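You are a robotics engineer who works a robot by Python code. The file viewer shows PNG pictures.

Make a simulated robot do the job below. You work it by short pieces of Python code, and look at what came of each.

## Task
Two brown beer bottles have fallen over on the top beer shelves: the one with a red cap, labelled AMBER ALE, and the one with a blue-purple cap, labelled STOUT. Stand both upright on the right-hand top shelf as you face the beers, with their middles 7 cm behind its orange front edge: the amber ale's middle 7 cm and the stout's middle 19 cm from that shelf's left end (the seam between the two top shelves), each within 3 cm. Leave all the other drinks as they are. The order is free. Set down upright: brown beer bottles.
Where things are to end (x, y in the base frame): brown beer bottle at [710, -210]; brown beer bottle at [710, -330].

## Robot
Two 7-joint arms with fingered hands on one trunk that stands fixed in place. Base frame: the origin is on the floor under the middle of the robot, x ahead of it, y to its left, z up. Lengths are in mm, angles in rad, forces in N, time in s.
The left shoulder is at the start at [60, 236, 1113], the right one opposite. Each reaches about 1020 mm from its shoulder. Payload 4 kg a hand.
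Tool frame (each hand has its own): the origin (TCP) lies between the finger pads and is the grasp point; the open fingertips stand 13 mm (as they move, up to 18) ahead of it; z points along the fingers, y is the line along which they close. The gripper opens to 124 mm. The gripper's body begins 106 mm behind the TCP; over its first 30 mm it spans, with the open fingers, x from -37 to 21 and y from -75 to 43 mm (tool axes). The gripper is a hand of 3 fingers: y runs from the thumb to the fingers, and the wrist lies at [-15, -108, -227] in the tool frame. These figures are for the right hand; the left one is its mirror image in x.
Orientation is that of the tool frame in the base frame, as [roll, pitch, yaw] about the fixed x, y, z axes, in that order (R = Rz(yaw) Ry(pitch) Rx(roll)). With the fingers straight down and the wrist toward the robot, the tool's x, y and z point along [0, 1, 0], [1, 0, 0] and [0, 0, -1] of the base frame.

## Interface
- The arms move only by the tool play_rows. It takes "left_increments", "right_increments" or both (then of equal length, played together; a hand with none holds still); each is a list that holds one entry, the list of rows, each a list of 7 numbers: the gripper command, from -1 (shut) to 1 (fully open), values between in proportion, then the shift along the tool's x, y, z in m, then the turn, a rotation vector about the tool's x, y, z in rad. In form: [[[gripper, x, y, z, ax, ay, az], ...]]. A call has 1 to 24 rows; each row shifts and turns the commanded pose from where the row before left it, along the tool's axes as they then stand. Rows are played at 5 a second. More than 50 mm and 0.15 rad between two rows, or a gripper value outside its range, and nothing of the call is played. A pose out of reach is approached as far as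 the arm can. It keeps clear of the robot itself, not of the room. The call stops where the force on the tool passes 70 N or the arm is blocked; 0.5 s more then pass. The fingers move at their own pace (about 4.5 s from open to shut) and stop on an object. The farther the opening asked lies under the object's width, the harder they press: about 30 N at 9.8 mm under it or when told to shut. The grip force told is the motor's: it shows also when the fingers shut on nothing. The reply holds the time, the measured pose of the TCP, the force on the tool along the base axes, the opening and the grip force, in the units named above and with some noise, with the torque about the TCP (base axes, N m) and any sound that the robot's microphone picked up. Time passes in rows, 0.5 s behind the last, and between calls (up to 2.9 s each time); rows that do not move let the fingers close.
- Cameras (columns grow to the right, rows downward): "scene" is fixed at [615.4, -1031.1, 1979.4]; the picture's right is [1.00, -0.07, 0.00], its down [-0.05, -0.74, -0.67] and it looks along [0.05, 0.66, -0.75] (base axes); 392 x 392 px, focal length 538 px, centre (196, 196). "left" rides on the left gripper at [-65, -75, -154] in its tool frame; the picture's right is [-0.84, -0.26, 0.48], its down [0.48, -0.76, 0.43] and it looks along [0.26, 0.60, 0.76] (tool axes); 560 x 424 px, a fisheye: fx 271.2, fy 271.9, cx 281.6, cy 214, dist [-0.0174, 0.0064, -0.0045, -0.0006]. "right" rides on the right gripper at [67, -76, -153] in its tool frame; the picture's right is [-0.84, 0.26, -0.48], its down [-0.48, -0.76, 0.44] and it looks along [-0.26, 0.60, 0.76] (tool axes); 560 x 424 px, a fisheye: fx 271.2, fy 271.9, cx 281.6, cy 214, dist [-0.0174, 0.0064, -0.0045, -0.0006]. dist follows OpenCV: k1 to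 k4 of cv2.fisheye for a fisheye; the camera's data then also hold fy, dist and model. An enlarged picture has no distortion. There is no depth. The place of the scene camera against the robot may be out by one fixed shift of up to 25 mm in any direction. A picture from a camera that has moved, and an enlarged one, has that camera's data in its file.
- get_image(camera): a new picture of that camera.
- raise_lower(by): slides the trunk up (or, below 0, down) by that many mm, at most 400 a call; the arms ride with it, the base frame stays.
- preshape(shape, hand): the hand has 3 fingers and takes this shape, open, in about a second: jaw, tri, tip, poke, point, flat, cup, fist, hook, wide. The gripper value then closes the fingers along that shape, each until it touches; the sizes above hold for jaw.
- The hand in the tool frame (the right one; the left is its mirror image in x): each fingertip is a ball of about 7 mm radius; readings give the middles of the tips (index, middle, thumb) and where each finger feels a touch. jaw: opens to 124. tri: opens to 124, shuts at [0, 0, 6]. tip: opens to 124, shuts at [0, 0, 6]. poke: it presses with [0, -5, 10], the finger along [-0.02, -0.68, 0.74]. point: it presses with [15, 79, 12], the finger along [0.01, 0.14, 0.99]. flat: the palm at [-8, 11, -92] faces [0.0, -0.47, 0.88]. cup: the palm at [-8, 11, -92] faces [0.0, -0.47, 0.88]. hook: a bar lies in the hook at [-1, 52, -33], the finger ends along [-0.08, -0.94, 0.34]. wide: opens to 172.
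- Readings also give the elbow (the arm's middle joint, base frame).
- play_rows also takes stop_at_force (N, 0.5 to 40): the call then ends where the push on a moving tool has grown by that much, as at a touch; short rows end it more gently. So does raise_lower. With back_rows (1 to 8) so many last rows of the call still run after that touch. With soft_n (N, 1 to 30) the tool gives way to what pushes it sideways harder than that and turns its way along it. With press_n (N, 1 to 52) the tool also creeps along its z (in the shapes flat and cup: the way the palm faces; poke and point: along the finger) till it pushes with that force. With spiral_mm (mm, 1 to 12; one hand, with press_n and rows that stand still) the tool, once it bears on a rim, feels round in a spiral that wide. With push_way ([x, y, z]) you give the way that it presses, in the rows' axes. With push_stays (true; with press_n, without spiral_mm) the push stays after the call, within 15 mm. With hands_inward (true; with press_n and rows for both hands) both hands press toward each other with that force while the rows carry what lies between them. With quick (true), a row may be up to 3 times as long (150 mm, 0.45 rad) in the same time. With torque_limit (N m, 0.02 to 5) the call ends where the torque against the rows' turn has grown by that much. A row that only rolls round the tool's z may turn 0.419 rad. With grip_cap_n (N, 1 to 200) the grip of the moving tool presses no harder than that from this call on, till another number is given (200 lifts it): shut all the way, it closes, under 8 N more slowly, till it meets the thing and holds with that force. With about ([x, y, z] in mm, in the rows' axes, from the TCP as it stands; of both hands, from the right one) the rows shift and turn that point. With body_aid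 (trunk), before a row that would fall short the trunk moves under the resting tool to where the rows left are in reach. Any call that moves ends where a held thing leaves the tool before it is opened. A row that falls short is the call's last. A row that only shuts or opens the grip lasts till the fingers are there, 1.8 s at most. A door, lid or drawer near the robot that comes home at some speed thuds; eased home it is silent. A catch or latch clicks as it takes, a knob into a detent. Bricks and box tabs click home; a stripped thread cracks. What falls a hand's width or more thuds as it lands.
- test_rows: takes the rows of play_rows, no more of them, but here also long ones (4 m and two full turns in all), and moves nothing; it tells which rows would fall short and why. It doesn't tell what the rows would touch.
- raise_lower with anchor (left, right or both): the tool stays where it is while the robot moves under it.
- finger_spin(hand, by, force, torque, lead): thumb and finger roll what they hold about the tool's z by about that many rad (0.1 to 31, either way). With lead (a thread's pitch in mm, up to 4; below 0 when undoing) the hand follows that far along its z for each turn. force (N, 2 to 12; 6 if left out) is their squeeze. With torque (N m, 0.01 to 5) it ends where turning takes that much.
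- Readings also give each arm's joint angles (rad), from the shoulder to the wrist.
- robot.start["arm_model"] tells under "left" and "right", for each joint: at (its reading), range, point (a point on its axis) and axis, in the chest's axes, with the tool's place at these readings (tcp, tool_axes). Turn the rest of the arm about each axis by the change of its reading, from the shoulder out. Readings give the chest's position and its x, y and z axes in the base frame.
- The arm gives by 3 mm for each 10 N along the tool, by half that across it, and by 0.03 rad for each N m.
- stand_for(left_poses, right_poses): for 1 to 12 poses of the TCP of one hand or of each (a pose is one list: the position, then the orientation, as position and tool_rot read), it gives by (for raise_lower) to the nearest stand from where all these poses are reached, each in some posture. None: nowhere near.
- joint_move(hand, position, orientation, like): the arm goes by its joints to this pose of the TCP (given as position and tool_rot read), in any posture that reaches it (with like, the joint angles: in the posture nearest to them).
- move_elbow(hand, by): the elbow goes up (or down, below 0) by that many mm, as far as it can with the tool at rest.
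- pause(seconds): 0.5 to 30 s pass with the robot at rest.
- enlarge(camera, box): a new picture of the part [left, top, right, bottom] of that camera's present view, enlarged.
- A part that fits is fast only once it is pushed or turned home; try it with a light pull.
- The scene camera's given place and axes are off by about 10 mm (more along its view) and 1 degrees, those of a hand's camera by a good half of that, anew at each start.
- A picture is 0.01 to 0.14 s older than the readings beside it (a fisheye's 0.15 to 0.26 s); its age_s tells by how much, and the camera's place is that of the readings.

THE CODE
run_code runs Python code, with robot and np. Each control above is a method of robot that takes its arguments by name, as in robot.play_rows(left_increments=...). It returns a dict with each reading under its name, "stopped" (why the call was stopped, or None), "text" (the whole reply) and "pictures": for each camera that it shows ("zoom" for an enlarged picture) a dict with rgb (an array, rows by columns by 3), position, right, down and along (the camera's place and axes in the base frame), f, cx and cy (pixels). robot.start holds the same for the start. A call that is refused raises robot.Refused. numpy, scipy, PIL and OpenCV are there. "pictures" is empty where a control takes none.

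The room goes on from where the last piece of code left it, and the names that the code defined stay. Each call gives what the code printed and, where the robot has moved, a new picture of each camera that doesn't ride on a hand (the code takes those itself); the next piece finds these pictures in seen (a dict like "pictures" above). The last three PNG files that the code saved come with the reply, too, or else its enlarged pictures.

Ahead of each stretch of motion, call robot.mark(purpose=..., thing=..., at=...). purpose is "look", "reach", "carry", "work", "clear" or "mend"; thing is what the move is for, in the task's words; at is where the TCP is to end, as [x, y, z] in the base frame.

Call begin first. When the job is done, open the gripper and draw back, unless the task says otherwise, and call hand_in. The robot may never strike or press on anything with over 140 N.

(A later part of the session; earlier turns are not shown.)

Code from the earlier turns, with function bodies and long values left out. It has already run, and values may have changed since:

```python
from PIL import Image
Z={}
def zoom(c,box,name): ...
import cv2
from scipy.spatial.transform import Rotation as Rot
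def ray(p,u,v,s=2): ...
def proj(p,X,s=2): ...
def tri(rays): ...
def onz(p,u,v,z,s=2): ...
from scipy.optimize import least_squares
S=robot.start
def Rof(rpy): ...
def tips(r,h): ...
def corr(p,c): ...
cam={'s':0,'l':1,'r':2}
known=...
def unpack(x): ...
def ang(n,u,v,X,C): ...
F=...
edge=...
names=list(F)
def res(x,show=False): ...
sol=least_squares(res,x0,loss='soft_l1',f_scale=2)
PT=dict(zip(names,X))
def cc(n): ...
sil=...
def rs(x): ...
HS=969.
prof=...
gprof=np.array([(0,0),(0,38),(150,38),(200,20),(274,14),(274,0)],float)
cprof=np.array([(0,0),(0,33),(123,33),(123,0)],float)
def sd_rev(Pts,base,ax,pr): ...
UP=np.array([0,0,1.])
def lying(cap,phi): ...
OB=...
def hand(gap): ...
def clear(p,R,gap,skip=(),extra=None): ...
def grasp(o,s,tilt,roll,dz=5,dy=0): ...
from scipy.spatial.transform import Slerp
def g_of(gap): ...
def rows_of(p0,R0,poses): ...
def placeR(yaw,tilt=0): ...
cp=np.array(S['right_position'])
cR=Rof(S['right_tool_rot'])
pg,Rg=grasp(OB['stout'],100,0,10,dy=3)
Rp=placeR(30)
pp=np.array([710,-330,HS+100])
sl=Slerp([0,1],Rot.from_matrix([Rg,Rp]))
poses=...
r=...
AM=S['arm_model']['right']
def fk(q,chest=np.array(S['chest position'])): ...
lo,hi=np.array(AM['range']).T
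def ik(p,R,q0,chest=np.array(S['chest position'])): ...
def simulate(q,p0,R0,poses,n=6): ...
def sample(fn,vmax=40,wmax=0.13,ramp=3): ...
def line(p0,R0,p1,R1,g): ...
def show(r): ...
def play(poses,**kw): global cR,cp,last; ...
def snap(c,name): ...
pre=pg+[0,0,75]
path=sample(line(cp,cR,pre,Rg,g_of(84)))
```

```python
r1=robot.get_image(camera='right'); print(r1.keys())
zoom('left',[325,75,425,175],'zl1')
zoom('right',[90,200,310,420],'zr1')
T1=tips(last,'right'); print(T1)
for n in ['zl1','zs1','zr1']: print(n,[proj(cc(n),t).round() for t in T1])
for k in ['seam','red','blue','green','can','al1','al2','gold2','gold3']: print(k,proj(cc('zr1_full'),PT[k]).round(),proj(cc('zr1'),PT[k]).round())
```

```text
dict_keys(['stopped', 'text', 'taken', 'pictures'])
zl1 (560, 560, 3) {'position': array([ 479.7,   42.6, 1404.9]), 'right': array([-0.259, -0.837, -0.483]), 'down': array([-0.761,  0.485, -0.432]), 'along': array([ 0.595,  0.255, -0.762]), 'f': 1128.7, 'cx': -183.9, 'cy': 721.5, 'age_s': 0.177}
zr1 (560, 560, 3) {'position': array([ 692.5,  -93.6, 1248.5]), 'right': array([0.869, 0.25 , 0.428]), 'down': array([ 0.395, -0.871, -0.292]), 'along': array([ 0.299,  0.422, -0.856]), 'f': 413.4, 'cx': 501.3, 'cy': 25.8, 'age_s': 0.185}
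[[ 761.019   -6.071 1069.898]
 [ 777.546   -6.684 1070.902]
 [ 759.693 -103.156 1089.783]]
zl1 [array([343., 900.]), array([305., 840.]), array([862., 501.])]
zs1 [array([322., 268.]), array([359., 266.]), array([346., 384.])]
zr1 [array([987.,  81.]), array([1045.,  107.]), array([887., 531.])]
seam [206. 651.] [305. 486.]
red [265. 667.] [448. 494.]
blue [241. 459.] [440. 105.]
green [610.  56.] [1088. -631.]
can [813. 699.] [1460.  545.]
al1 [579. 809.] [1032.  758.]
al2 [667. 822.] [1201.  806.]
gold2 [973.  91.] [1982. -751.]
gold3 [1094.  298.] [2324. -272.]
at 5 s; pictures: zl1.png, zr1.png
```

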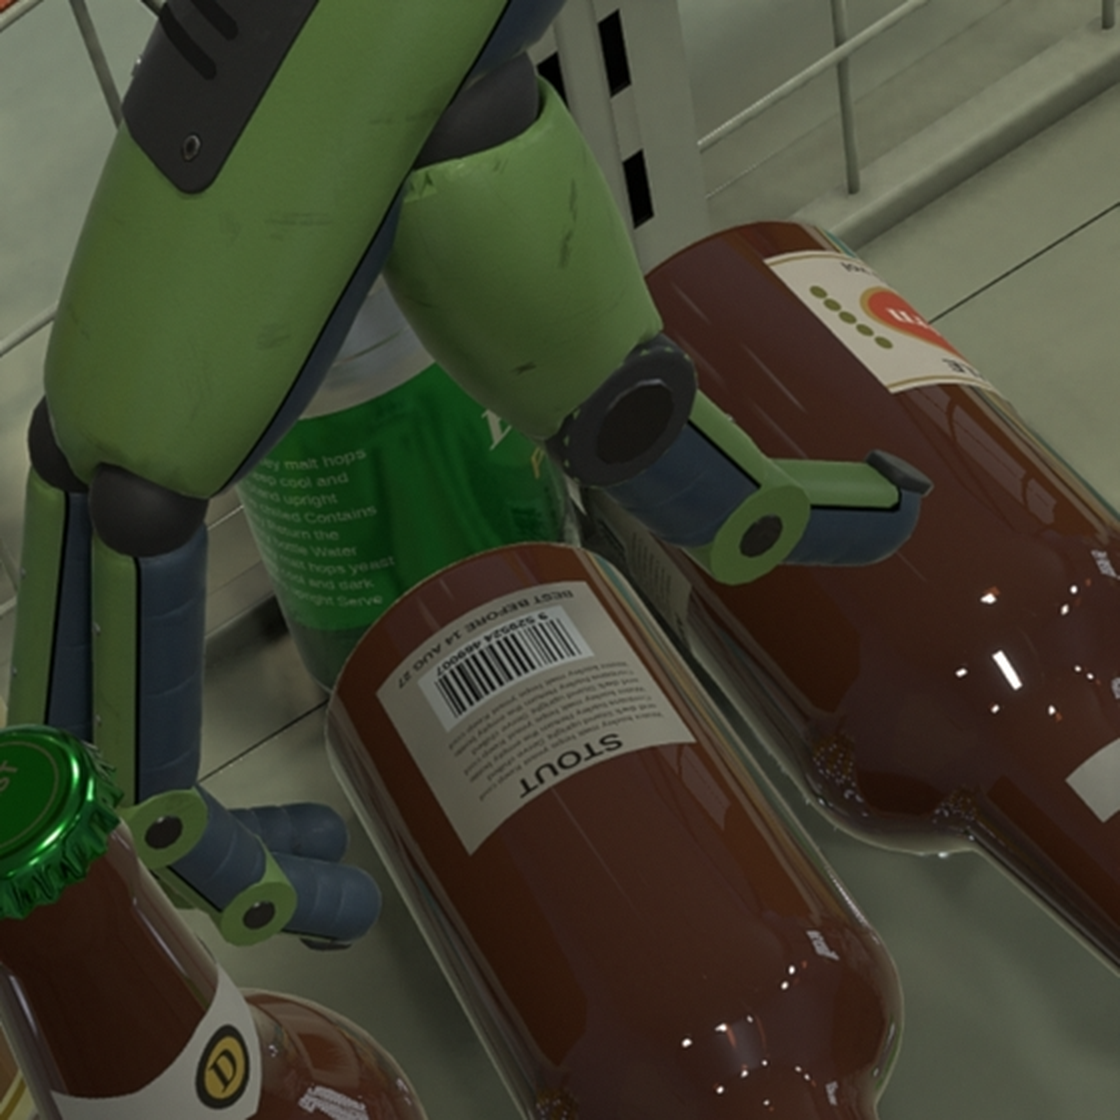

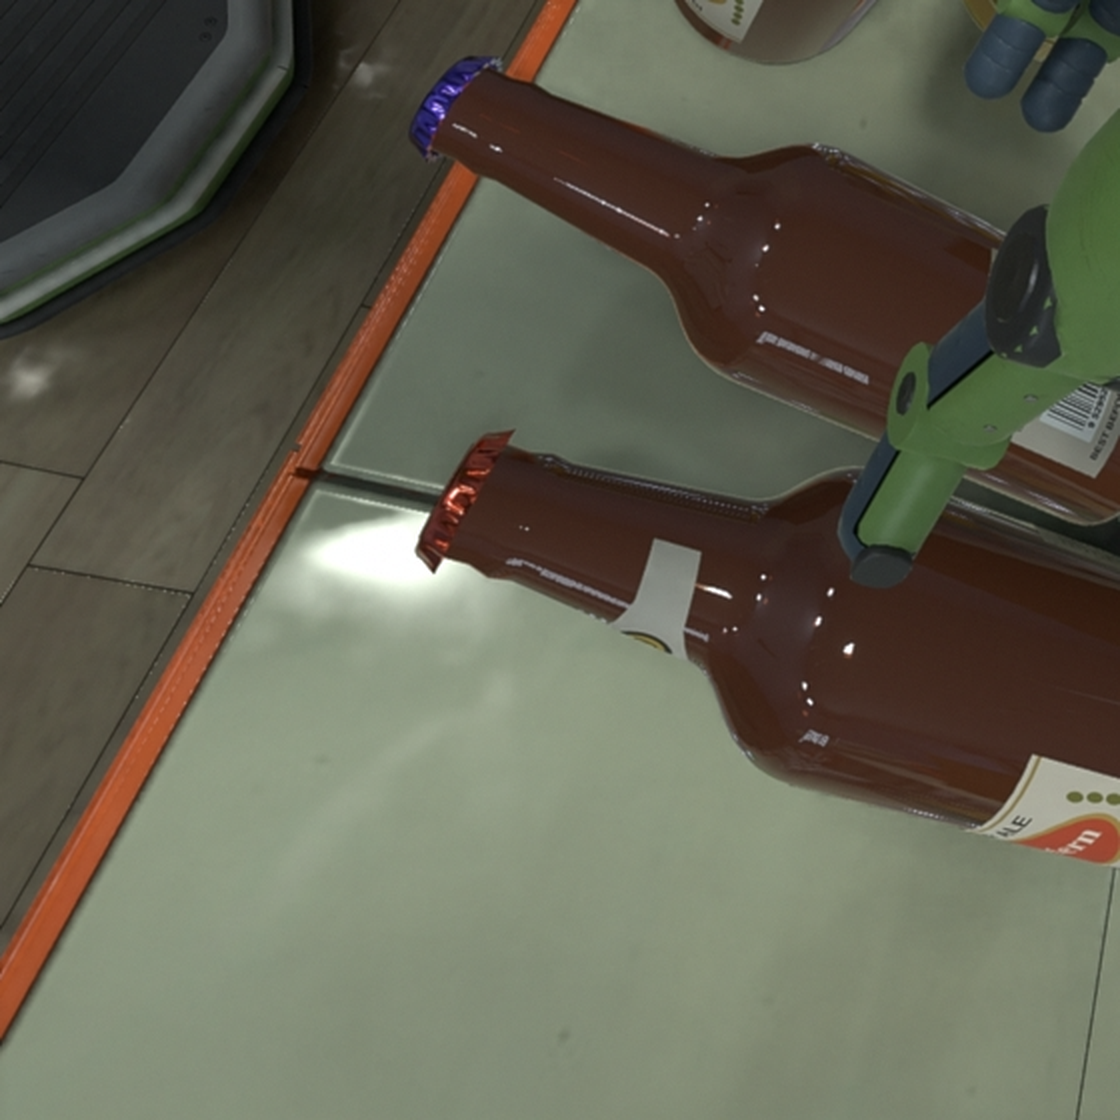

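```python
F['seam'].append(('zr1',317,476));F['red'].append(('zr1',446,495));F['blue'].append(('zr1',444,101));F['al1'].append(('zr1',1034,756));F['al2'].append(('zr1_full',668,821))
F['green'].append(('zr1_full',604,50));F['can'].append(('zr1_full',815,695));F['sl2'].append(('zr1',1099,476))
F['al1'].append(('zl1',890,393));F['al2'].append(('zl1',764,258));F['sl1'].append(('zl1',696,741))
known+=[('zl1',345,901,T1[0]),('zl1',314,836,T1[1]),('zl1',885,518,T1[2]),('zs1',346,386,T1[2]),('zr1',992,72,T1[0]),('zr1',1049,104,T1[1])]
edge+=[('zr1',579,0),('zr1',0,1042)]
def res(x,show=False):
    C,h,X=unpack(x); r=[]
    for i,k in enumerate(names):
        for n,u,v in F[k]:
            e=ang(n,u,v,X[i],C)/(0.004 if 'full' in n else 0.002); r+=list(e)
            if show and np.linalg.norm(e)>1.2: print(k,n,np.linalg.norm(e).round(1))
    for j,(n,u,v,T) in enumerate(known):
        e=ang(n,u,v,T,C)/(0.0015 if n[1]=='s' else (0.015 if j in (8,9) else 0.005)); r+=list(e)
        if show and np.linalg.norm(e)>1.2: print('tip',n,np.linalg.norm(e).round(1))
    for n,u,v in edge:
        o,d=ray(corr(Z[n],C[cam[n[1]]]),u,v); nn=np.cross([0,1,0],np.array([X[0][0],0,h])-o); nn/=np.linalg.norm(nn); r.append(d@nn/0.0025)
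        if show and abs(r[-1])>1.2: print('edge',n,round(r[-1],1))
    r+=list((X[0]-[651,-140,h])/[5,5,0.3]); r+=list((X[1][:2]-X[0][:2]+[11,0])/3); r.append((X[-1][1]-X[0][1])/2)
    r+=list(C[0,:3]/15)+list(C[0,3:]/0.015)+list((C[1:,:3]/6).ravel())+list((C[1:,3:]/0.009).ravel())
    return np.array(r)
sol=least_squares(res,sol.x,loss='soft_l1',f_scale=2)
C,H,X=unpack(sol.x); res(sol.x,True); print(C,H)
PT=dict(zip(names,X))
for k,x in zip(names,X): print(k,x)
sil['blue']+=[('zr1',860,160),('zr1',980,221),('zr1',760,392),('zr1',860,435)]
sil['red']+=[('zr1',960,500),('zr1',1110,557),('zr1',820,791),('zr1',1100,863)]
s2=least_squares(rs,[34,0,0,0,0,0,0,0,0]); print(s2.x,np.array(s2.fun))
mp,mR=np.array(last['right_position']),Rof(last['right_tool_rot'])
for nm,obs in [('tIP',[('zl1',762,535),('zr1',906,394)]),('tMCP',[('zl1',632,418),('zr1',1018,272)])]:
    x,e=tri([ray(cc(n),u,v) for n,u,v in obs]); print(nm,mR.T@(x-mp),e)
for nm,u,v,xx in [('ttip',885,518,0),('tIP',762,535,9),('tMCP',632,418,12),('tip',345,901,8),('DIP',258,914,17),('PIP',164,830,20),('MCP',140,510,12)]:
    o,d=ray(cc('zl1'),u,v); o=mR.T@(o-mp); d=mR.T@d; print(nm,o+d*(xx-o[0])/d[0])
```

```text
green zl 1.2
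tip zr_f 1.2
tip zl_f 1.3
tip zl1 1.9
tip zr1 2.0
[[-7.614  5.88   5.903 -0.001  0.001 -0.002]
 [ 1.219  6.323  2.379  0.003 -0.004  0.005]
 [ 8.673 -4.698  5.261 -0.004  0.001 -0.001]] 969.092695382809
seam [ 655.061 -134.421  969.09 ]
seamlow [ 643.193 -134.074  936.439]
red [ 686.155 -126.382 1000.883]
blue [ 643.891  -43.033 1000.76 ]
green [ 705.233   40.163 1188.648]
can [ 904.074  -76.537 1091.433]
sl1 [ 786.788  -80.569 1027.873]
sl2 [ 839.895  -85.01  1027.859]
al1 [ 831.971 -147.118 1034.922]
al2 [ 883.201 -151.214 1035.542]
D [ 741.98  -145.426 1004.867]
g3 [ 895.505 -553.312 1189.438]
gold3 [ 887.29    58.567 1243.818]
gold2 [ 800.022   83.569 1243.261]
seam2 [ 652.789 -134.967  622.307]
[34.672 -0.103 -0.078  0.003  0.006 -0.002 -0.294 -0.067 -0.185] [-0.29   0.396  0.596  1.346  0.994  0.271 -0.347 -0.156  0.566 -0.422 -0.185 -0.23  -0.268  0.163  0.197  0.438 -0.051  1.     0.32  -0.79  -0.92
 -0.852 -0.487  0.147  0.644 -1.176  0.338 -0.132 -0.802 -0.31  -0.002 -0.294 -0.067 -0.185]
tIP [ 11.115 -32.956 -15.409] [0.3, 0.3]
tMCP [ 16.502 -23.397 -57.421] [0.4, 0.4]
ttip [  0.    -51.631   9.866]
tIP [  9.    -33.5   -12.897]
tMCP [ 12.    -24.235 -52.701]
tip [ 8.    48.974  6.834]
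DIP [ 17.     60.249 -13.129]
PIP [ 20.     62.317 -46.251]
MCP [ 12.     36.831 -95.098]
at 5 s; pictures: none, as the robot has not moved
```

```python
R0=Rof(S['right_tool_rot']);p0=np.array(S['right_position'])
for nm,u,v,xx in [('tIP',311,764,11),('tMCP',432,620,16.5),('DIP',460,166,17),('PIP',523,100,20)]:
    o,d=ray(cc('zr_f'),u,v); o=R0.T@(o-p0); d=R0.T@d; print(124,nm,o+d*(xx-o[0])/d[0])
HS=966.2
OB={'stout':lying(PT['blue'],-0.103),'amber':lying(PT['red'],-0.078),
'lager':(np.array([705,40,HS]),UP,prof),'A':(np.array([748,-441,HS]),UP,prof),'B':(np.array([688,-521,HS]),UP,prof),'C':(np.array([896,-553,HS]),UP,prof),
'g1':(np.array([716,131,HS]),UP,gprof),'g2':(np.array([800,83,HS]),UP,gprof),'g3':(np.array([888,58,HS]),UP,gprof),'can':(np.array([904,-77,HS]),UP,cprof)}
def hand(gap):
    k=(gap-84)/40.; L=[]
    def seg(a,b,ra,rb,nm,n=7):
        for t in np.linspace(0,1,n): L.append((np.array(a)*(1-t)+np.array(b)*t,ra*(1-t)+rb*t,nm))
    for sx in (1,-1):
        tip=(8.3*sx,48.7+20.4*k,5.6-k);dip=(8.5*sx,60+13*k,-14-4*k);pip=(10.5*sx,62+5*k,-48-4*k);mcp=(13*sx-1,37,-99)
        seg(tip,dip,7,8.5,'ftip');seg(dip,pip,8.5,10,'fmid');seg(pip,mcp,10,11,'fprox')
        seg((8*sx-4,26,-112),(12*sx-8,-45,-160),15,20,'palm')
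    tip=(0,-50.6-18.3*k,4.5-2*k);ip=(0,-33-22*k-3*k*k,-16-4*k-3*k*k);mcp=(0,-23.4-16*k-3*k*k,-58-4*k)
    seg(tip,ip,8,9,'ttip');seg(ip,mcp,9,11,'tmid');seg(mcp,(0,-23,-118),15,18,'tbase')
    seg((-15,-66,-171),(-15,-108,-227),40,48,'wrist',3); L.append((np.array([70,-82,-162.]),26,'cam'))
    return np.array([l[0] for l in L]),np.array([l[1] for l in L]),[l[2] for l in L]
def overlay(n,obs,hp=None,out=None):
    p=cc(n); im=cv2.resize(Z[n]['rgb'],None,fx=2,fy=2,interpolation=cv2.INTER_CUBIC).copy()
    for base,a,pr in obs:
        e1=np.cross(a,[0.3,0.9,0.1]);e1/=np.linalg.norm(e1);e2=np.cross(a,e1)
        for s,r in pr[1:-1]:
            pts=np.array([proj(p,base+a*s+r*(np.cos(t)*e1+np.sin(t)*e2)) for t in np.linspace(0,6.283,40)])
            cv2.polylines(im,[pts.round().astype(np.int32)],False,(255,255,0),1)
    if hp:
        Q,r,nm=hand(hp[2])
        for q,rr in zip(hp[0]+Q@hp[1].T,r):
            d=q-p['position'];d/=np.linalg.norm(d);e1=np.cross(d,[0.3,0.9,0.1]);e1/=np.linalg.norm(e1);e2=np.cross(d,e1)
            if rr<12: cv2.polylines(im,[np.array([proj(p,q+rr*(np.cos(t)*e1+np.sin(t)*e2)) for t in np.linspace(0,6.283,24)]).round().astype(np.int32)],False,(0,255,255),1)
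    Image.fromarray(im).save(out or n+'_o.png')
overlay('zr1',[OB['stout'],OB['amber']],(mp,mR,84));overlay('zl1',[OB['stout'],OB['amber'],OB['lager']],(mp,mR,84));overlay('zs1',[OB['stout'],OB['amber'],OB['lager'],OB['g2']])
def gp(o,s,roll,yc,zc,tilt=0): return grasp(o,s,tilt,roll,dz=zc,dy=-yc)
for gap in (92,100):
 for s in (100,110):
  for zc in (40,30,20,10,0,-8,-14):
    best=[]
    for roll in (-25,-15,-8,0):
        b=max(((min(v[0] for v in clear(*gp(OB['stout'],s,roll,yc,zc),gap,skip=('A','B','C','g1','g3','can')).values()),yc) for yc in range(-24,16,2)))
        best.append((roll,)+b)
    print(gap,s,zc,best)
```

```text
124 tIP [ 11.    -59.54  -27.012]
124 tMCP [ 16.5   -44.295 -65.14 ]
124 DIP [ 17.     69.62  -18.712]
124 PIP [ 20.     60.637 -53.665]
92 100 40 [(-25, 4.9, -22), (-15, 7.6, -18), (-8, 10.0, -16), (0, 13.6, -10)]
92 100 30 [(-25, 1.9, -18), (-15, 3.4, -16), (-8, 5.0, -14), (0, 7.9, -10)]
92 100 20 [(-25, -0.0, -12), (-15, -0.0, -12), (-8, 1.2, -10), (0, 2.8, -8)]
92 100 10 [(-25, -0.5, -4), (-15, -1.9, -4), (-8, -2.0, -6), (0, -2.0, -6)]
92 100 0 [(-25, -1.0, 2), (-15, -1.3, 2), (-8, -2.8, 0), (0, -4.2, -2)]
92 100 -8 [(-25, -6.9, -2), (-15, -0.8, 6), (-8, -1.9, 4), (0, -4.5, 2)]
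92 100 -14 [(-25, -11.1, -4), (-15, -5.5, 2), (-8, -1.0, 6), (0, -3.3, 4)]
92 110 40 [(-25, 8.5, -18), (-15, 11.4, -14), (-8, 13.0, -8), (0, 13.3, 6)]
92 110 30 [(-25, 5.0, -14), (-15, 6.4, -12), (-8, 8.4, -8), (0, 9.3, -2)]
92 110 20 [(-25, 3.0, -8), (-15, 3.0, -8), (-8, 3.5, -6), (0, 6.0, -4)]
92 110 10 [(-25, 2.7, 0), (-15, 1.1, -2), (-8, -0.4, -2), (0, 0.6, -2)]
92 110 0 [(-25, -1.0, 2), (-15, 1.3, 4), (-8, -0.5, 2), (0, -2.3, 0)]
92 110 -8 [(-25, -6.9, -2), (-15, -0.8, 6), (-8, 0.8, 6), (0, -2.5, 4)]
92 110 -14 [(-25, -11.1, -4), (-15, -5.5, 2), (-8, -0.1, 8), (0, -1.0, 6)]
100 100 40 [(-25, 3.8, -24), (-15, 8.0, -22), (-8, 10.1, -18), (0, 14.0, -14)]
100 100 30 [(-25, 2.0, -22), (-15, 3.6, -20), (-8, 5.2, -18), (0, 8.3, -14)]
100 100 20 [(-25, 0.6, -16), (-15, 0.6, -16), (-8, 1.5, -14), (0, 3.1, -12)]
100 100 10 [(-25, 0.2, -8), (-15, -0.7, -10), (-8, -1.4, -10), (0, -0.7, -10)]
100 100 0 [(-25, -0.5, -2), (-15, -1.2, -4), (-8, -2.8, -4), (0, -3.7, -6)]
100 100 -8 [(-25, -6.0, -6), (-15, -0.1, 0), (-8, -2.0, -2), (0, -3.9, -4)]
100 100 -14 [(-25, -10.6, -8), (-15, -5.1, -2), (-8, -1.0, 2), (0, -3.4, 0)]
100 110 40 [(-25, 8.6, -22), (-15, 11.5, -18), (-8, 11.4, -8), (0, 12.8, 6)]
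100 110 30 [(-25, 5.2, -18), (-15, 6.7, -16), (-8, 8.9, -12), (0, 8.5, -2)]
100 110 20 [(-25, 3.8, -12), (-15, 3.7, -12), (-8, 3.9, -10), (0, 6.5, -8)]
100 110 10 [(-25, 2.8, -4), (-15, 1.4, -6), (-8, 0.8, -8), (0, 1.0, -6)]
100 110 0 [(-25, -0.5, -2), (-15, 2.0, 0), (-8, 0.1, -2), (0, -1.5, -4)]
100 110 -8 [(-25, -6.0, -6), (-15, -0.1, 0), (-8, 1.2, 2), (0, -2.0, -2)]
100 110 -14 [(-25, -10.6, -8), (-15, -5.1, -2), (-8, 0.4, 4), (0, -0.8, 2)]
at 5 s; pictures: zr1_o.png, zl1_o.png, zs1_o.png
```

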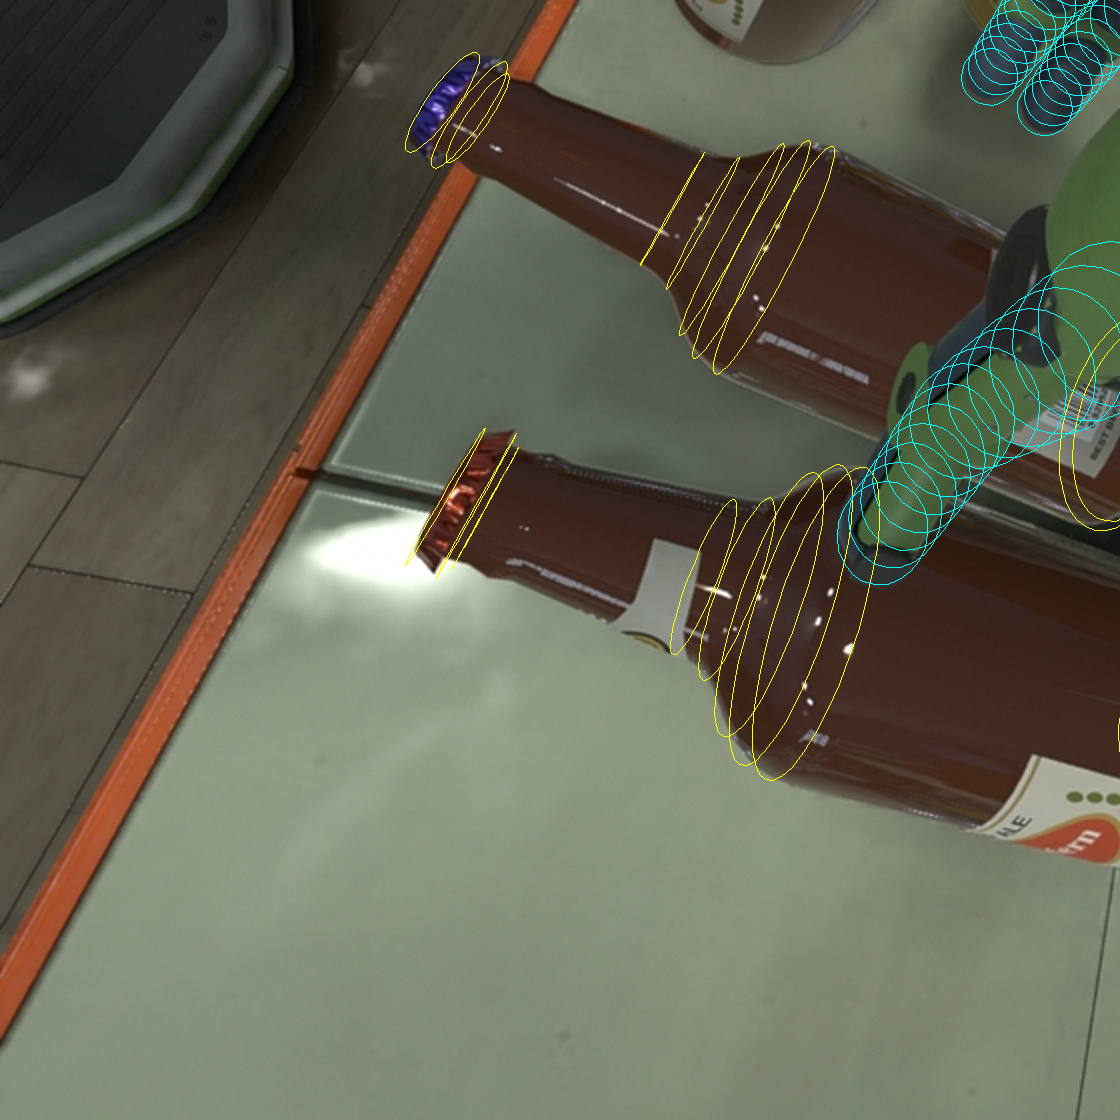

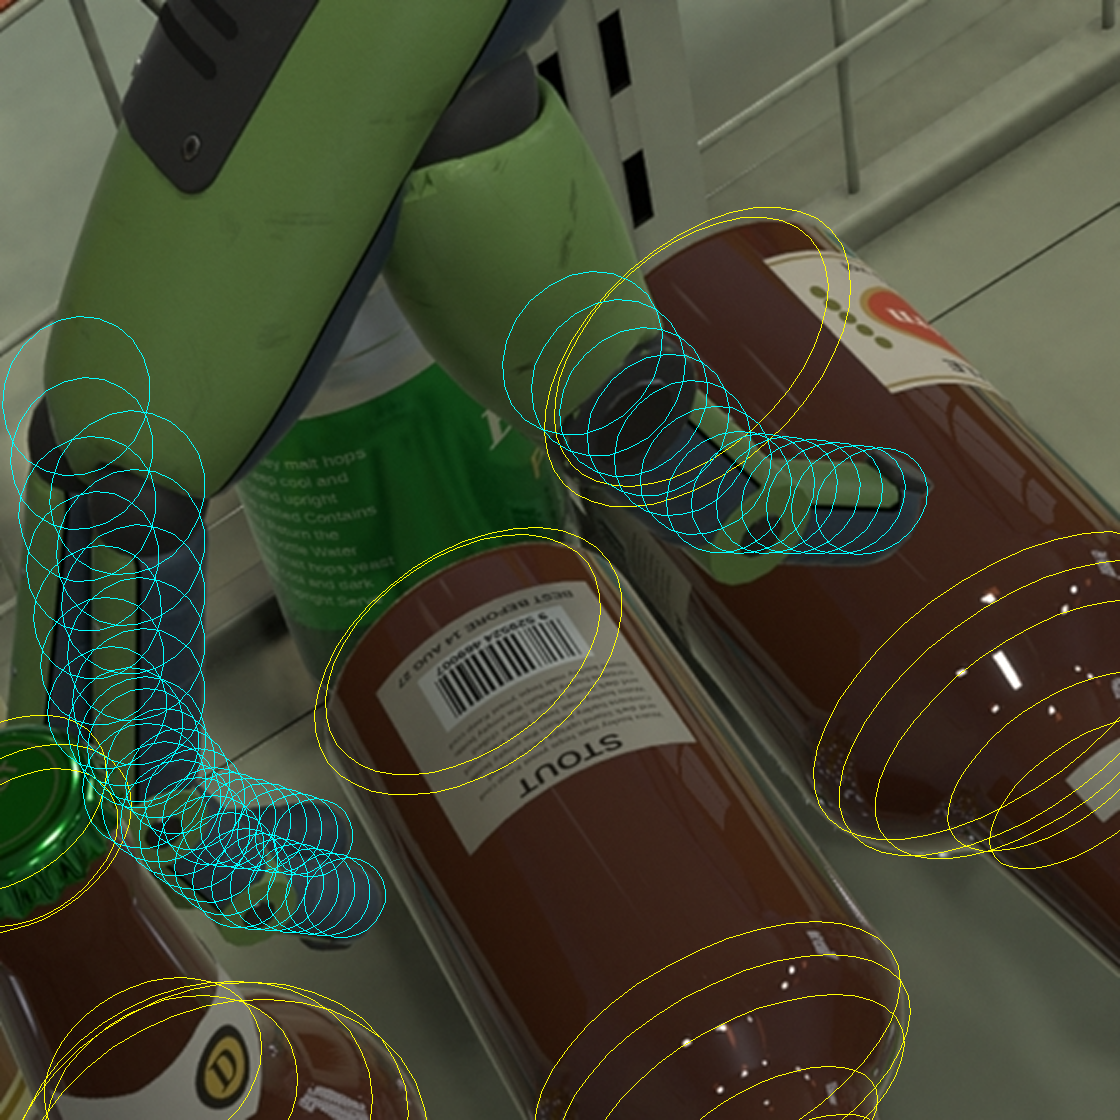

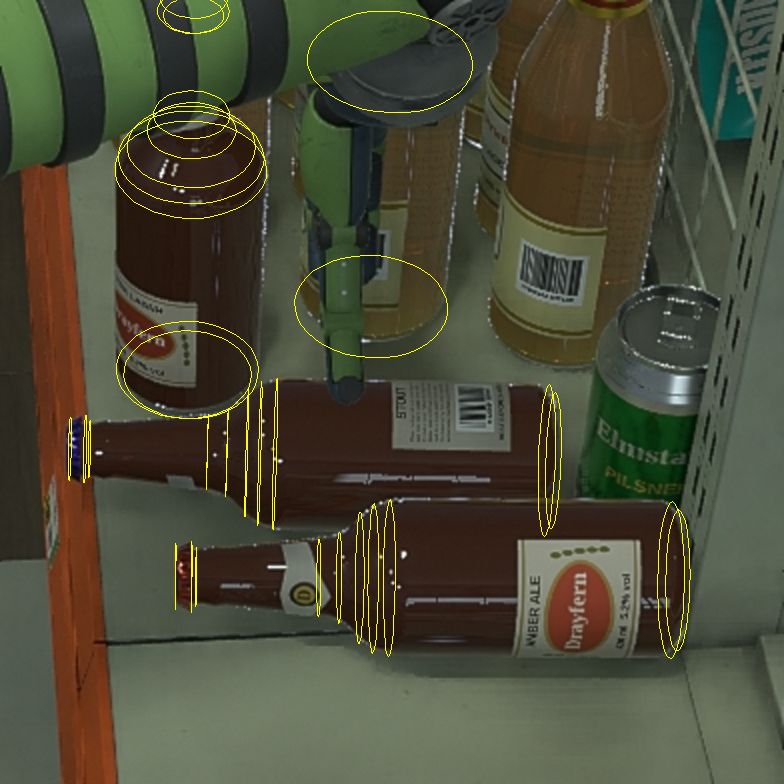

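```python
from scipy.interpolate import PchipInterpolator
# parameters: s, roll, yc, zc
c0=Rg.T@(OB['stout'][0]-cp); print(c0)
K=np.array([[-c0[0],10,c0[1],c0[2]],[106,-11,-17,45],[108,-15,-16,30],[108,-16,-12,20],[108,-16,-6.5,10],[106,-15,-1,0],[102,-13,2,-7],[98,-11,3.5,-11]])
u=(K[0,3]-K[:,3])/(K[0,3]-K[-1,3]); f_=PchipInterpolator(u,K)
us=[.05,.14,.24,.34,.44,.54,.63,.71,.78,.85,.91,.96,1]
path=[gp(OB['stout'],*f_(t))+(g_of(100),) for t in us]
for p,R,g in path: print(p.round(),{k:v for k,v in clear(p,R,100).items() if v[0]<20})
t_=robot.test_rows(right_increments=[rows_of(cp,cR,path)]); print(t_['text'])
ok=min(clear(p,R,100)['lager'][0] for p,R,g in path)>4 and 'every row' in t_['text']
if ok:
    robot.mark(purpose='reach',thing='stout bottle',at=[float(v) for v in path[-1][0]])
    play(path,stop_at_force=8)
    zoom('left',[345,100,465,220],'zl2'); zoom('right',[130,140,370,380],'zr2'); zoom('scene',[170,100,310,240],'zs2')
```

```text
[-100.411   11.636   81.42 ]
[ 763.  -52. 1078.] {'lager': (18.0, 'fmid')}
[ 762.  -50. 1069.] {'lager': (16.7, 'fmid')}
[ 761.  -48. 1061.] {'lager': (15.5, 'fmid')}
[ 760.  -47. 1053.] {'stout': (19.7, 'ttip'), 'amber': (16.7, 'ttip'), 'lager': (14.6, 'fmid')}
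[ 758.  -47. 1044.] {'stout': (12.8, 'ttip'), 'amber': (11.4, 'ttip'), 'lager': (14.4, 'fmid')}
[ 757.  -47. 1035.] {'stout': (7.5, 'ttip'), 'amber': (7.8, 'ttip'), 'lager': (13.8, 'ftip')}
[ 757.  -48. 1027.] {'stout': (4.5, 'ttip'), 'amber': (4.1, 'ttip'), 'lager': (14.4, 'ftip')}
[ 757.  -50. 1019.] {'stout': (3.0, 'ttip'), 'amber': (1.9, 'ttip'), 'lager': (15.1, 'ftip')}
[ 757.  -51. 1011.] {'stout': (1.9, 'ttip'), 'amber': (1.6, 'ttip'), 'lager': (15.9, 'ftip'), 'shelf': (17.6, 'ttip')}
[ 758.  -53. 1004.] {'stout': (1.5, 'ttip'), 'amber': (1.5, 'ttip'), 'lager': (17.6, 'ftip'), 'shelf': (10.9, 'ttip')}
[759. -55. 998.] {'stout': (1.7, 'ttip'), 'amber': (1.2, 'ttip'), 'lager': (19.6, 'ftip'), 'shelf': (5.8, 'ttip')}
[762. -56. 993.] {'stout': (2.1, 'tmid'), 'amber': (-0.6, 'ttip'), 'shelf': (2.4, 'ttip')}
[766. -57. 989.] {'stout': (2.1, 'tmid'), 'amber': (-3.4, 'ttip'), 'shelf': (0.4, 'ttip')}
every row is in reach
right fingertips at the last pose, as now bent (base frame): [[762.0, -7.0, 995.0], [779.0, -9.0, 995.0], [760.0, -105.0, 977.0]]
stopped None
clock: 9.1
right_position: [762.4, -55.9, 993.1]
right_tool_rot: [2.954, -0.006, 3.035]
right_contact_force: [-0.9, 1.3, 3.1]
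right_moment: [-0.18, 0.04, -0.09]
right_finger_gap: 99.7
right_gripper_force: 0.1
right_shape: jaw
right_fingertips: [[8.0, 56.7, 4.5], [-8.4, 57.1, 4.8], [0.6, -57.5, 4.1]]
right_touch: [-, -, [5.7, -63.8, 11.3]]
right_joint angles: [0.18, 1.04, 0.569, 1.033, -0.019, 1.009, -1.37]
right_elbow: [417.8, -336.0, 1261.1]
right joints allow a turn about the tool's z of: [3.316, -0.524]
trunk travel left (down, up): [-476.0, 114.0]
chest position: [2.1, 0.2, 1113.8]
err [-3.702  1.109  3.866] [-0.004  0.006 -0.004]
zl2 (560, 560, 3) {'position': array([ 479.5,   42.4, 1404.9]), 'right': array([-0.259, -0.837, -0.483]), 'down': array([-0.761,  0.485, -0.432]), 'along': array([ 0.595,  0.256, -0.762]), 'f': 870.4, 'cx': -207.6, 'cy': 506.2, 'age_s': 0.173}
zr2 (560, 560, 3) {'position': array([ 685.7, -151.2, 1127.9]), 'right': array([0.851, 0.072, 0.52 ]), 'down': array([ 0.408, -0.713, -0.571]), 'along': array([ 0.329,  0.698, -0.636]), 'f': 489.7, 'cx': 366.5, 'cy': 157.1, 'age_s': 0.181}
zs2 (392, 392, 3) {'position': array([  615.4, -1031.1,  1979.4]), 'right': array([ 0.998, -0.071,  0.   ]), 'down': array([-0.053, -0.744, -0.666]), 'along': array([ 0.047,  0.664, -0.746]), 'f': 1507.8, 'cx': 72.8, 'cy': 268.8, 'age_s': 0.014}
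at 9 s; pictures: scene, zl2.png, zr2.png, zs2.png
```

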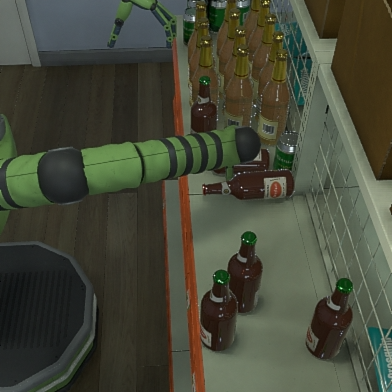

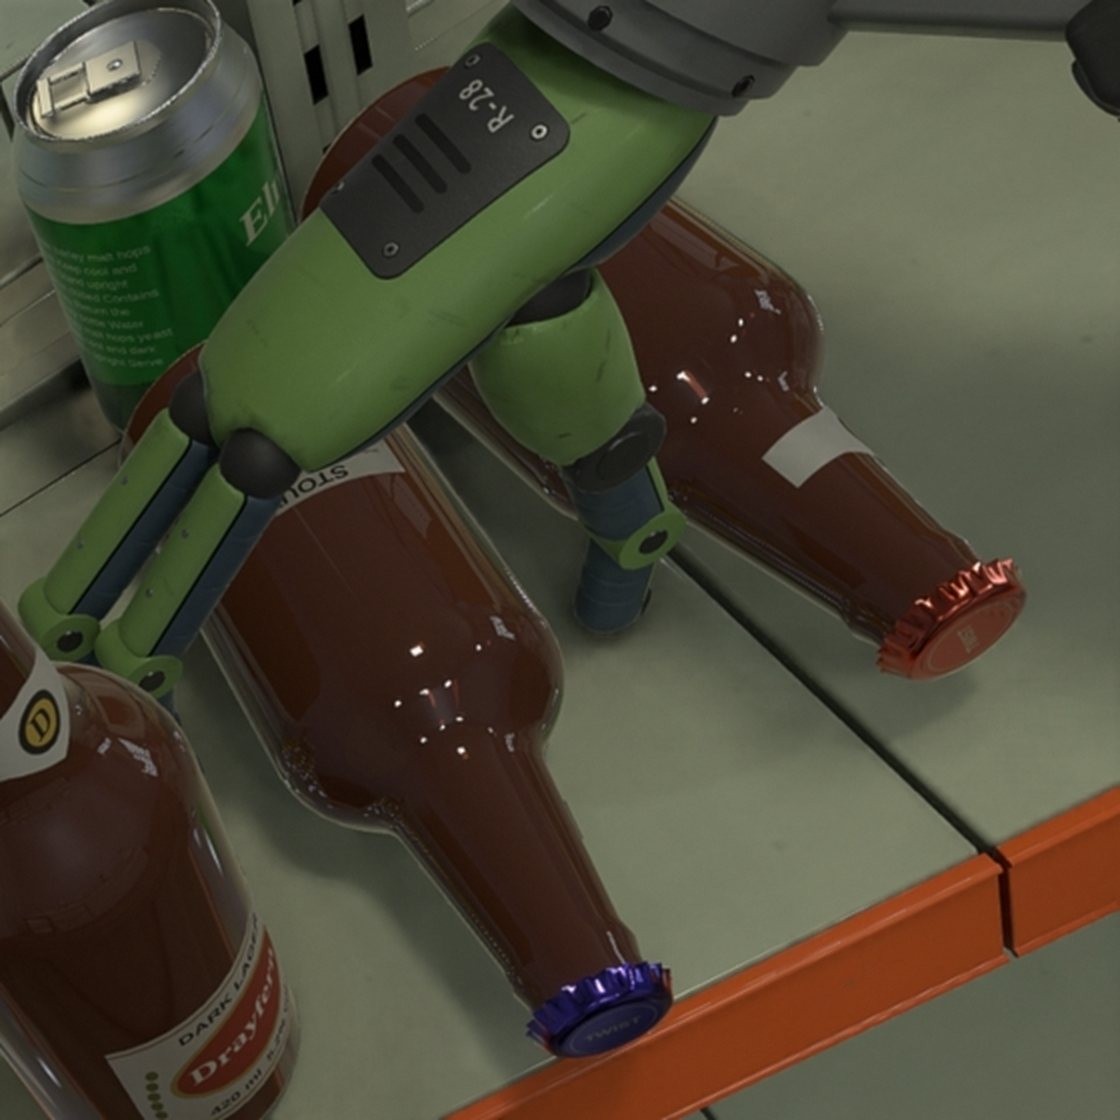

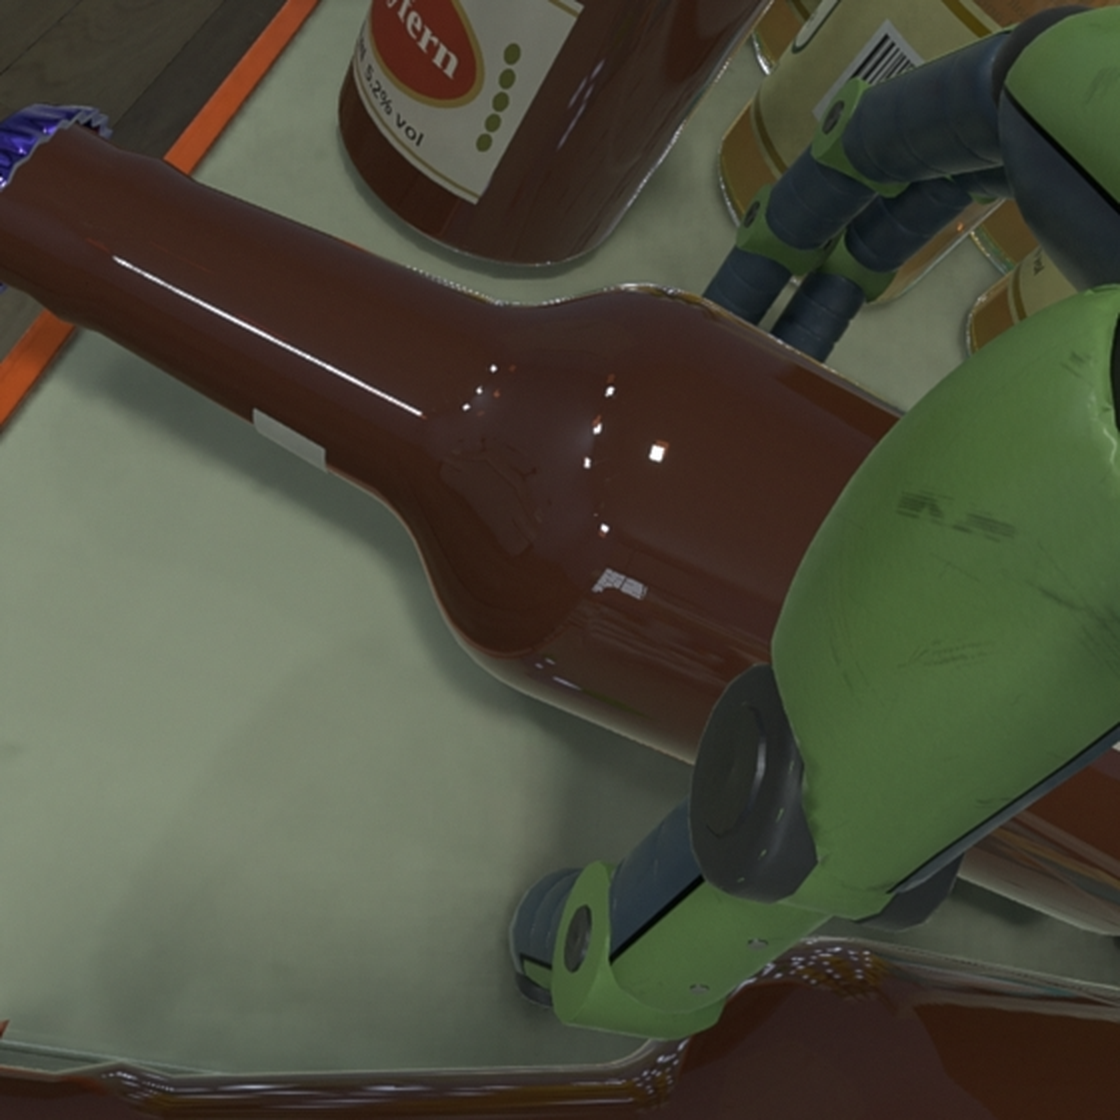

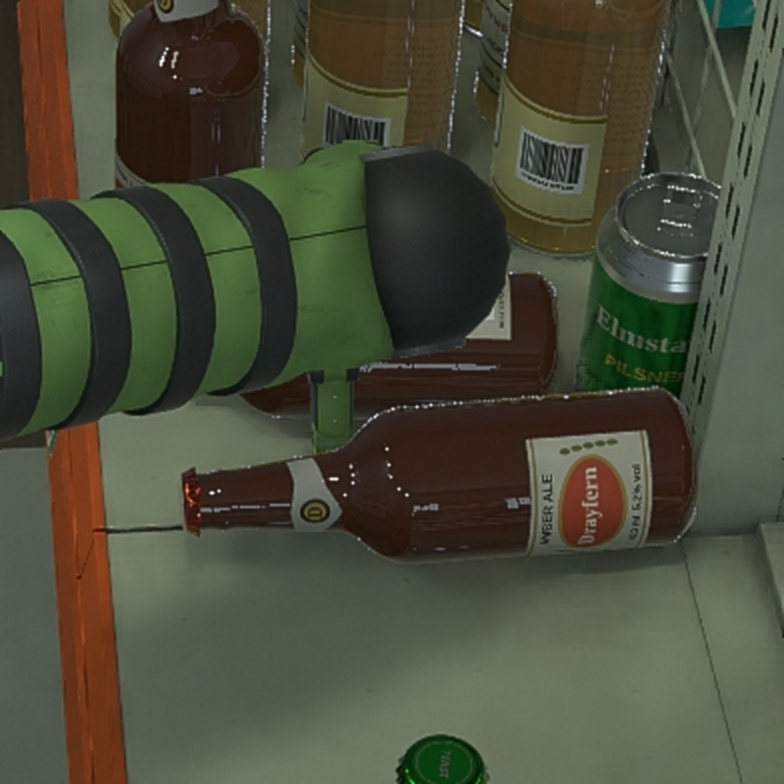

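```python
print(onz(cc('zs2'),186,502,1001),onz(cc('zs2'),697,466,1001),onz(cc('zl2'),967,637,1001))
p1,R1=gp(OB['stout'],99,-6,4,-7.5); print(p1)
robot.mark(purpose='reach',thing='stout bottle',at=[float(v) for v in p1])
play([(p1,R1,g_of(100)),(p1,R1,-1),(p1,R1,-1)])
zoom('left',[345,100,465,220],'zl3'); zoom('right',[130,140,370,380],'zr3')
```

```text
[ 689.105 -149.286 1001.   ] [ 915.331 -143.214 1001.   ] [ 686.051 -148.165 1001.   ]
[764.916 -58.754 992.823]
stopped None
clock: 11.6
right_position: [764.6, -59.7, 996.0]
right_tool_rot: [3.037, 0.0, 3.033]
right_contact_force: [-0.2, -0.5, -0.8]
right_mean force: [-0.2, -1.0, 0.24]
right_moment: [-0.01, -0.01, -0.06]
right_finger_gap: 78.5
right_gripper_force: 30.6
right_shape: jaw
right_fingertips: [[7.8, 39.5, 5.0], [-9.0, 40.1, 5.1], [-0.5, -46.5, 6.6]]
right_touch: [[7.9, 36.3, 3.2], [-8.7, 36.2, 3.0], [1.5, -26.8, -14.6]]
right_joint angles: [0.129, 1.026, 0.518, 1.016, -0.065, 1.03, -1.319]
right_elbow: [416.6, -321.1, 1270.1]
right joints allow a turn about the tool's z of: [3.316, -0.524]
trunk travel left (down, up): [-476.0, 114.0]
chest position: [2.4, 0.0, 1113.8]
err [-0.316 -0.946  3.177] [-0.     0.    -0.006]
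zl3 (560, 560, 3) {'position': array([ 479.8,   42.3, 1404.3]), 'right': array([-0.257, -0.838, -0.482]), 'down': array([-0.761,  0.483, -0.434]), 'along': array([ 0.596,  0.255, -0.761]), 'f': 870.4, 'cx': -207.6, 'cy': 506.2, 'age_s': 0.187}
zr3 (560, 560, 3) {'position': array([ 687.7, -142.2, 1139.4]), 'right': array([0.855, 0.113, 0.506]), 'down': array([ 0.402, -0.759, -0.511]), 'along': array([ 0.327,  0.641, -0.695]), 'f': 489.7, 'cx': 366.5, 'cy': 157.1, 'age_s': 0.194}
at 12 s; pictures: scene, zl3.png, zr3.png
```

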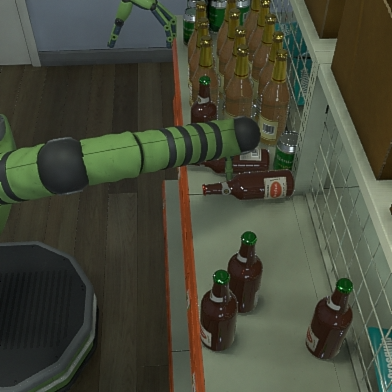

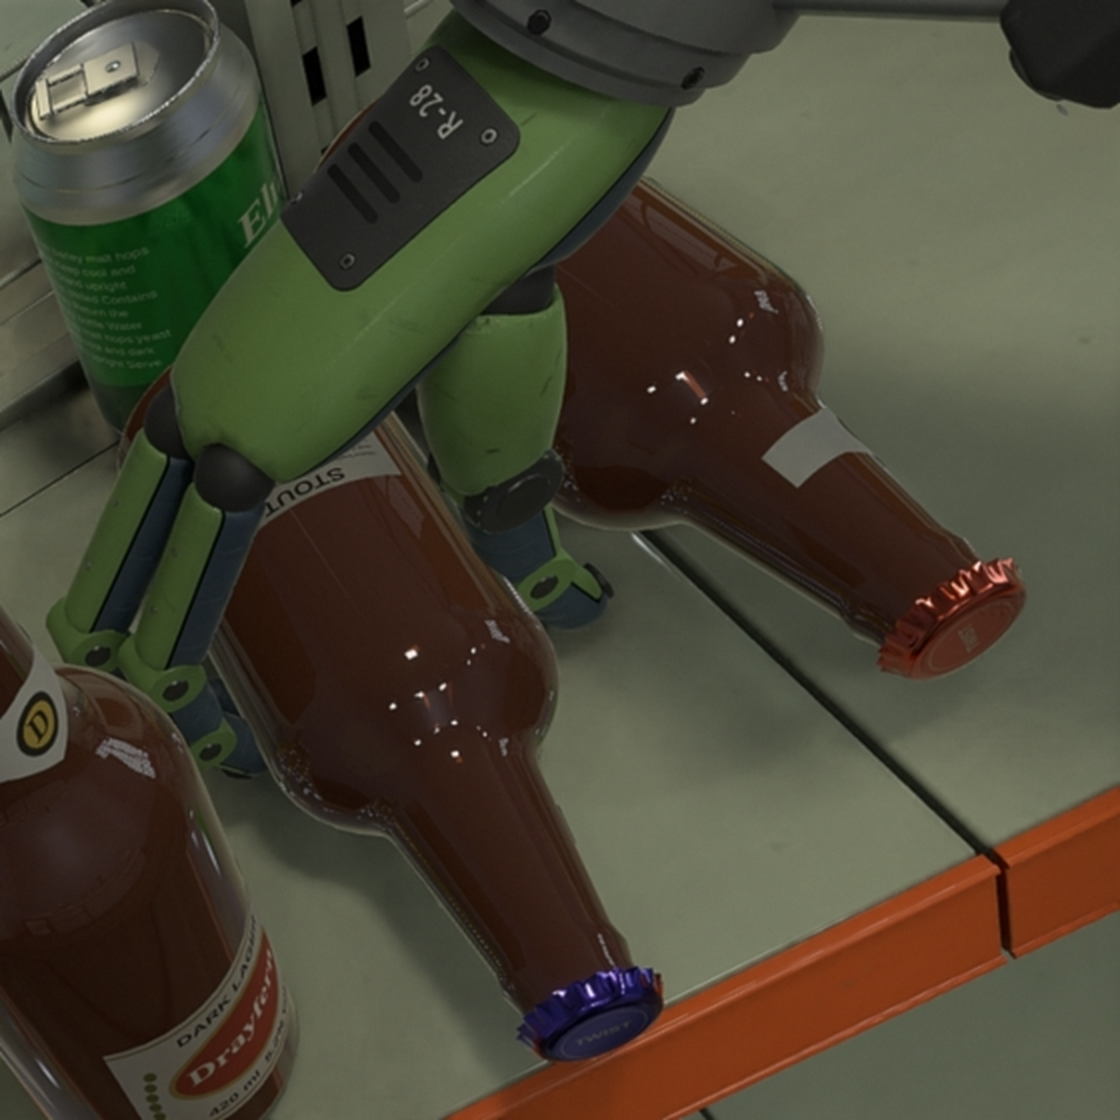

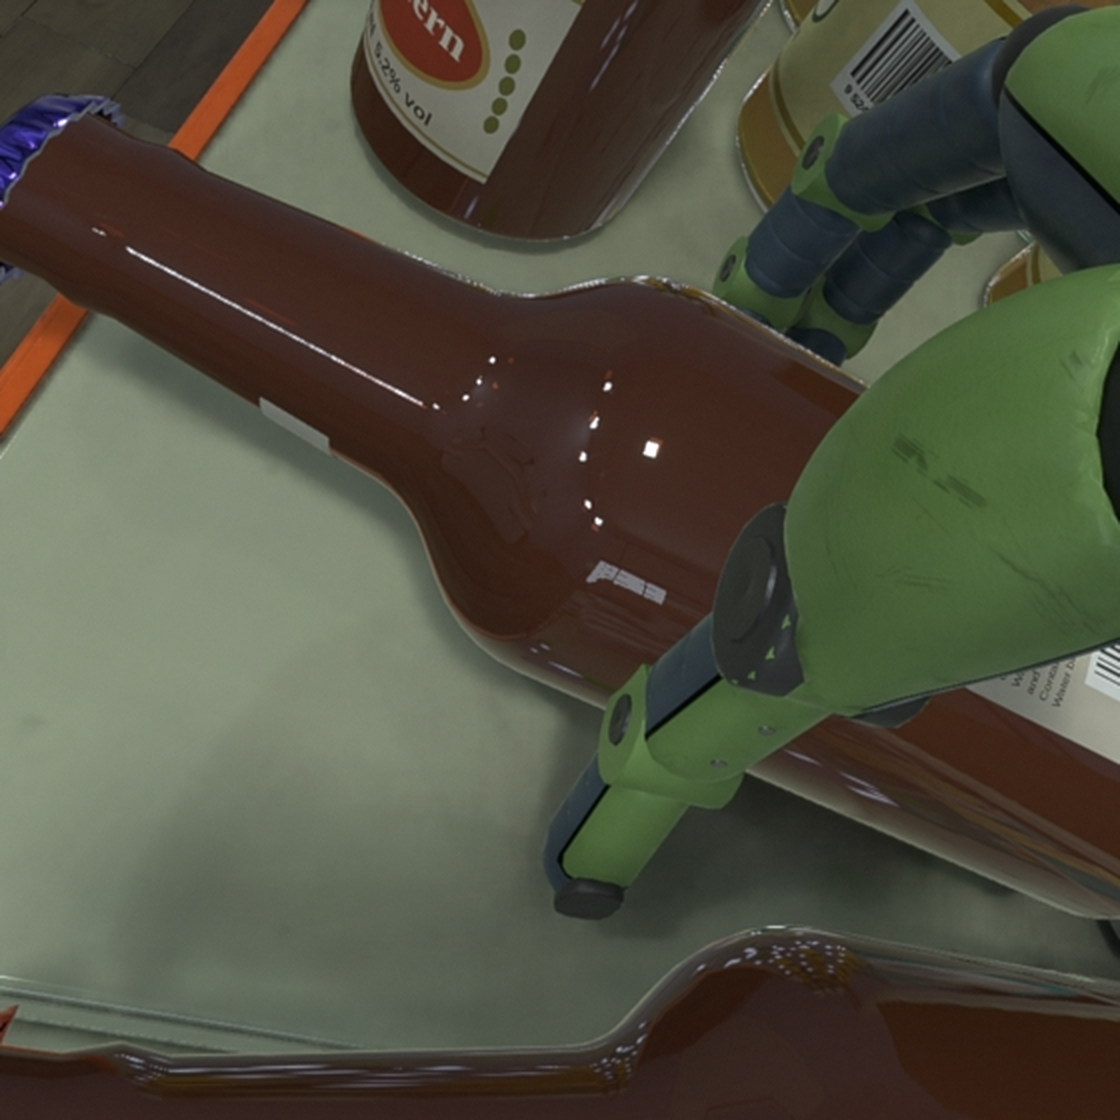

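```python
HS=968.
OB['amber']=lying([688,-148.7],0.024)
def sync():
    global cp,cR
    cp,cR=np.array(last['right_position']),Rof(last['right_tool_rot'])
sync()
robot.mark(purpose='carry',thing='stout bottle',at=[710,-330,1067])
path=[(cp+np.array(d,float),cR,-1) for d in [(-1,0.5,4),(-3,1,13),(-5,1,28),(-8,-1,48),(-11,-4,66),(-13,-7,78)]]
play(path)
zoom('left',[335,60,495,220],'zl4'); zoom('right',[130,140,370,380],'zr4')
```

```text
stopped None
clock: 13.6
right_position: [749.7, -65.1, 1073.1]
right_tool_rot: [3.039, -0.002, 3.041]
right_contact_force: [-0.4, -0.2, -7.6]
right_moment: [0.01, 0.16, -0.03]
right_finger_gap: 78.3
right_gripper_force: 29.6
right_shape: jaw
right_fingertips: [[8.5, 39.4, 6.0], [-9.7, 39.9, 5.5], [0.3, -46.6, 6.2]]
right_touch: [[8.9, 35.4, 3.5], [-10.0, 36.0, 4.0], [1.5, -25.9, -15.1]]
right_joint angles: [0.105, 0.923, 0.532, 1.004, -0.049, 1.129, -1.262]
right_elbow: [400.6, -321.9, 1306.2]
right joints allow a turn about the tool's z of: [3.316, -0.524]
trunk travel left (down, up): [-476.0, 114.0]
chest position: [2.9, 0.1, 1113.7]
err [-1.9  1.6 -0.9] [-0.002  0.002  0.008]
zl4 (560, 560, 3) {'position': array([ 480. ,   42.5, 1404.2]), 'right': array([-0.257, -0.838, -0.482]), 'down': array([-0.761,  0.483, -0.433]), 'along': array([ 0.596,  0.256, -0.761]), 'f': 547.4, 'cx': -109.6, 'cy': 512.9, 'age_s': 0.156}
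zr4 (560, 560, 3) {'position': array([ 673.8, -149.5, 1216.9]), 'right': array([0.855, 0.12 , 0.505]), 'down': array([ 0.408, -0.756, -0.512]), 'along': array([ 0.32 ,  0.643, -0.695]), 'f': 489.7, 'cx': 366.5, 'cy': 157.1, 'age_s': 0.197}
at 14 s; pictures: scene, zl4.png, zr4.png
```

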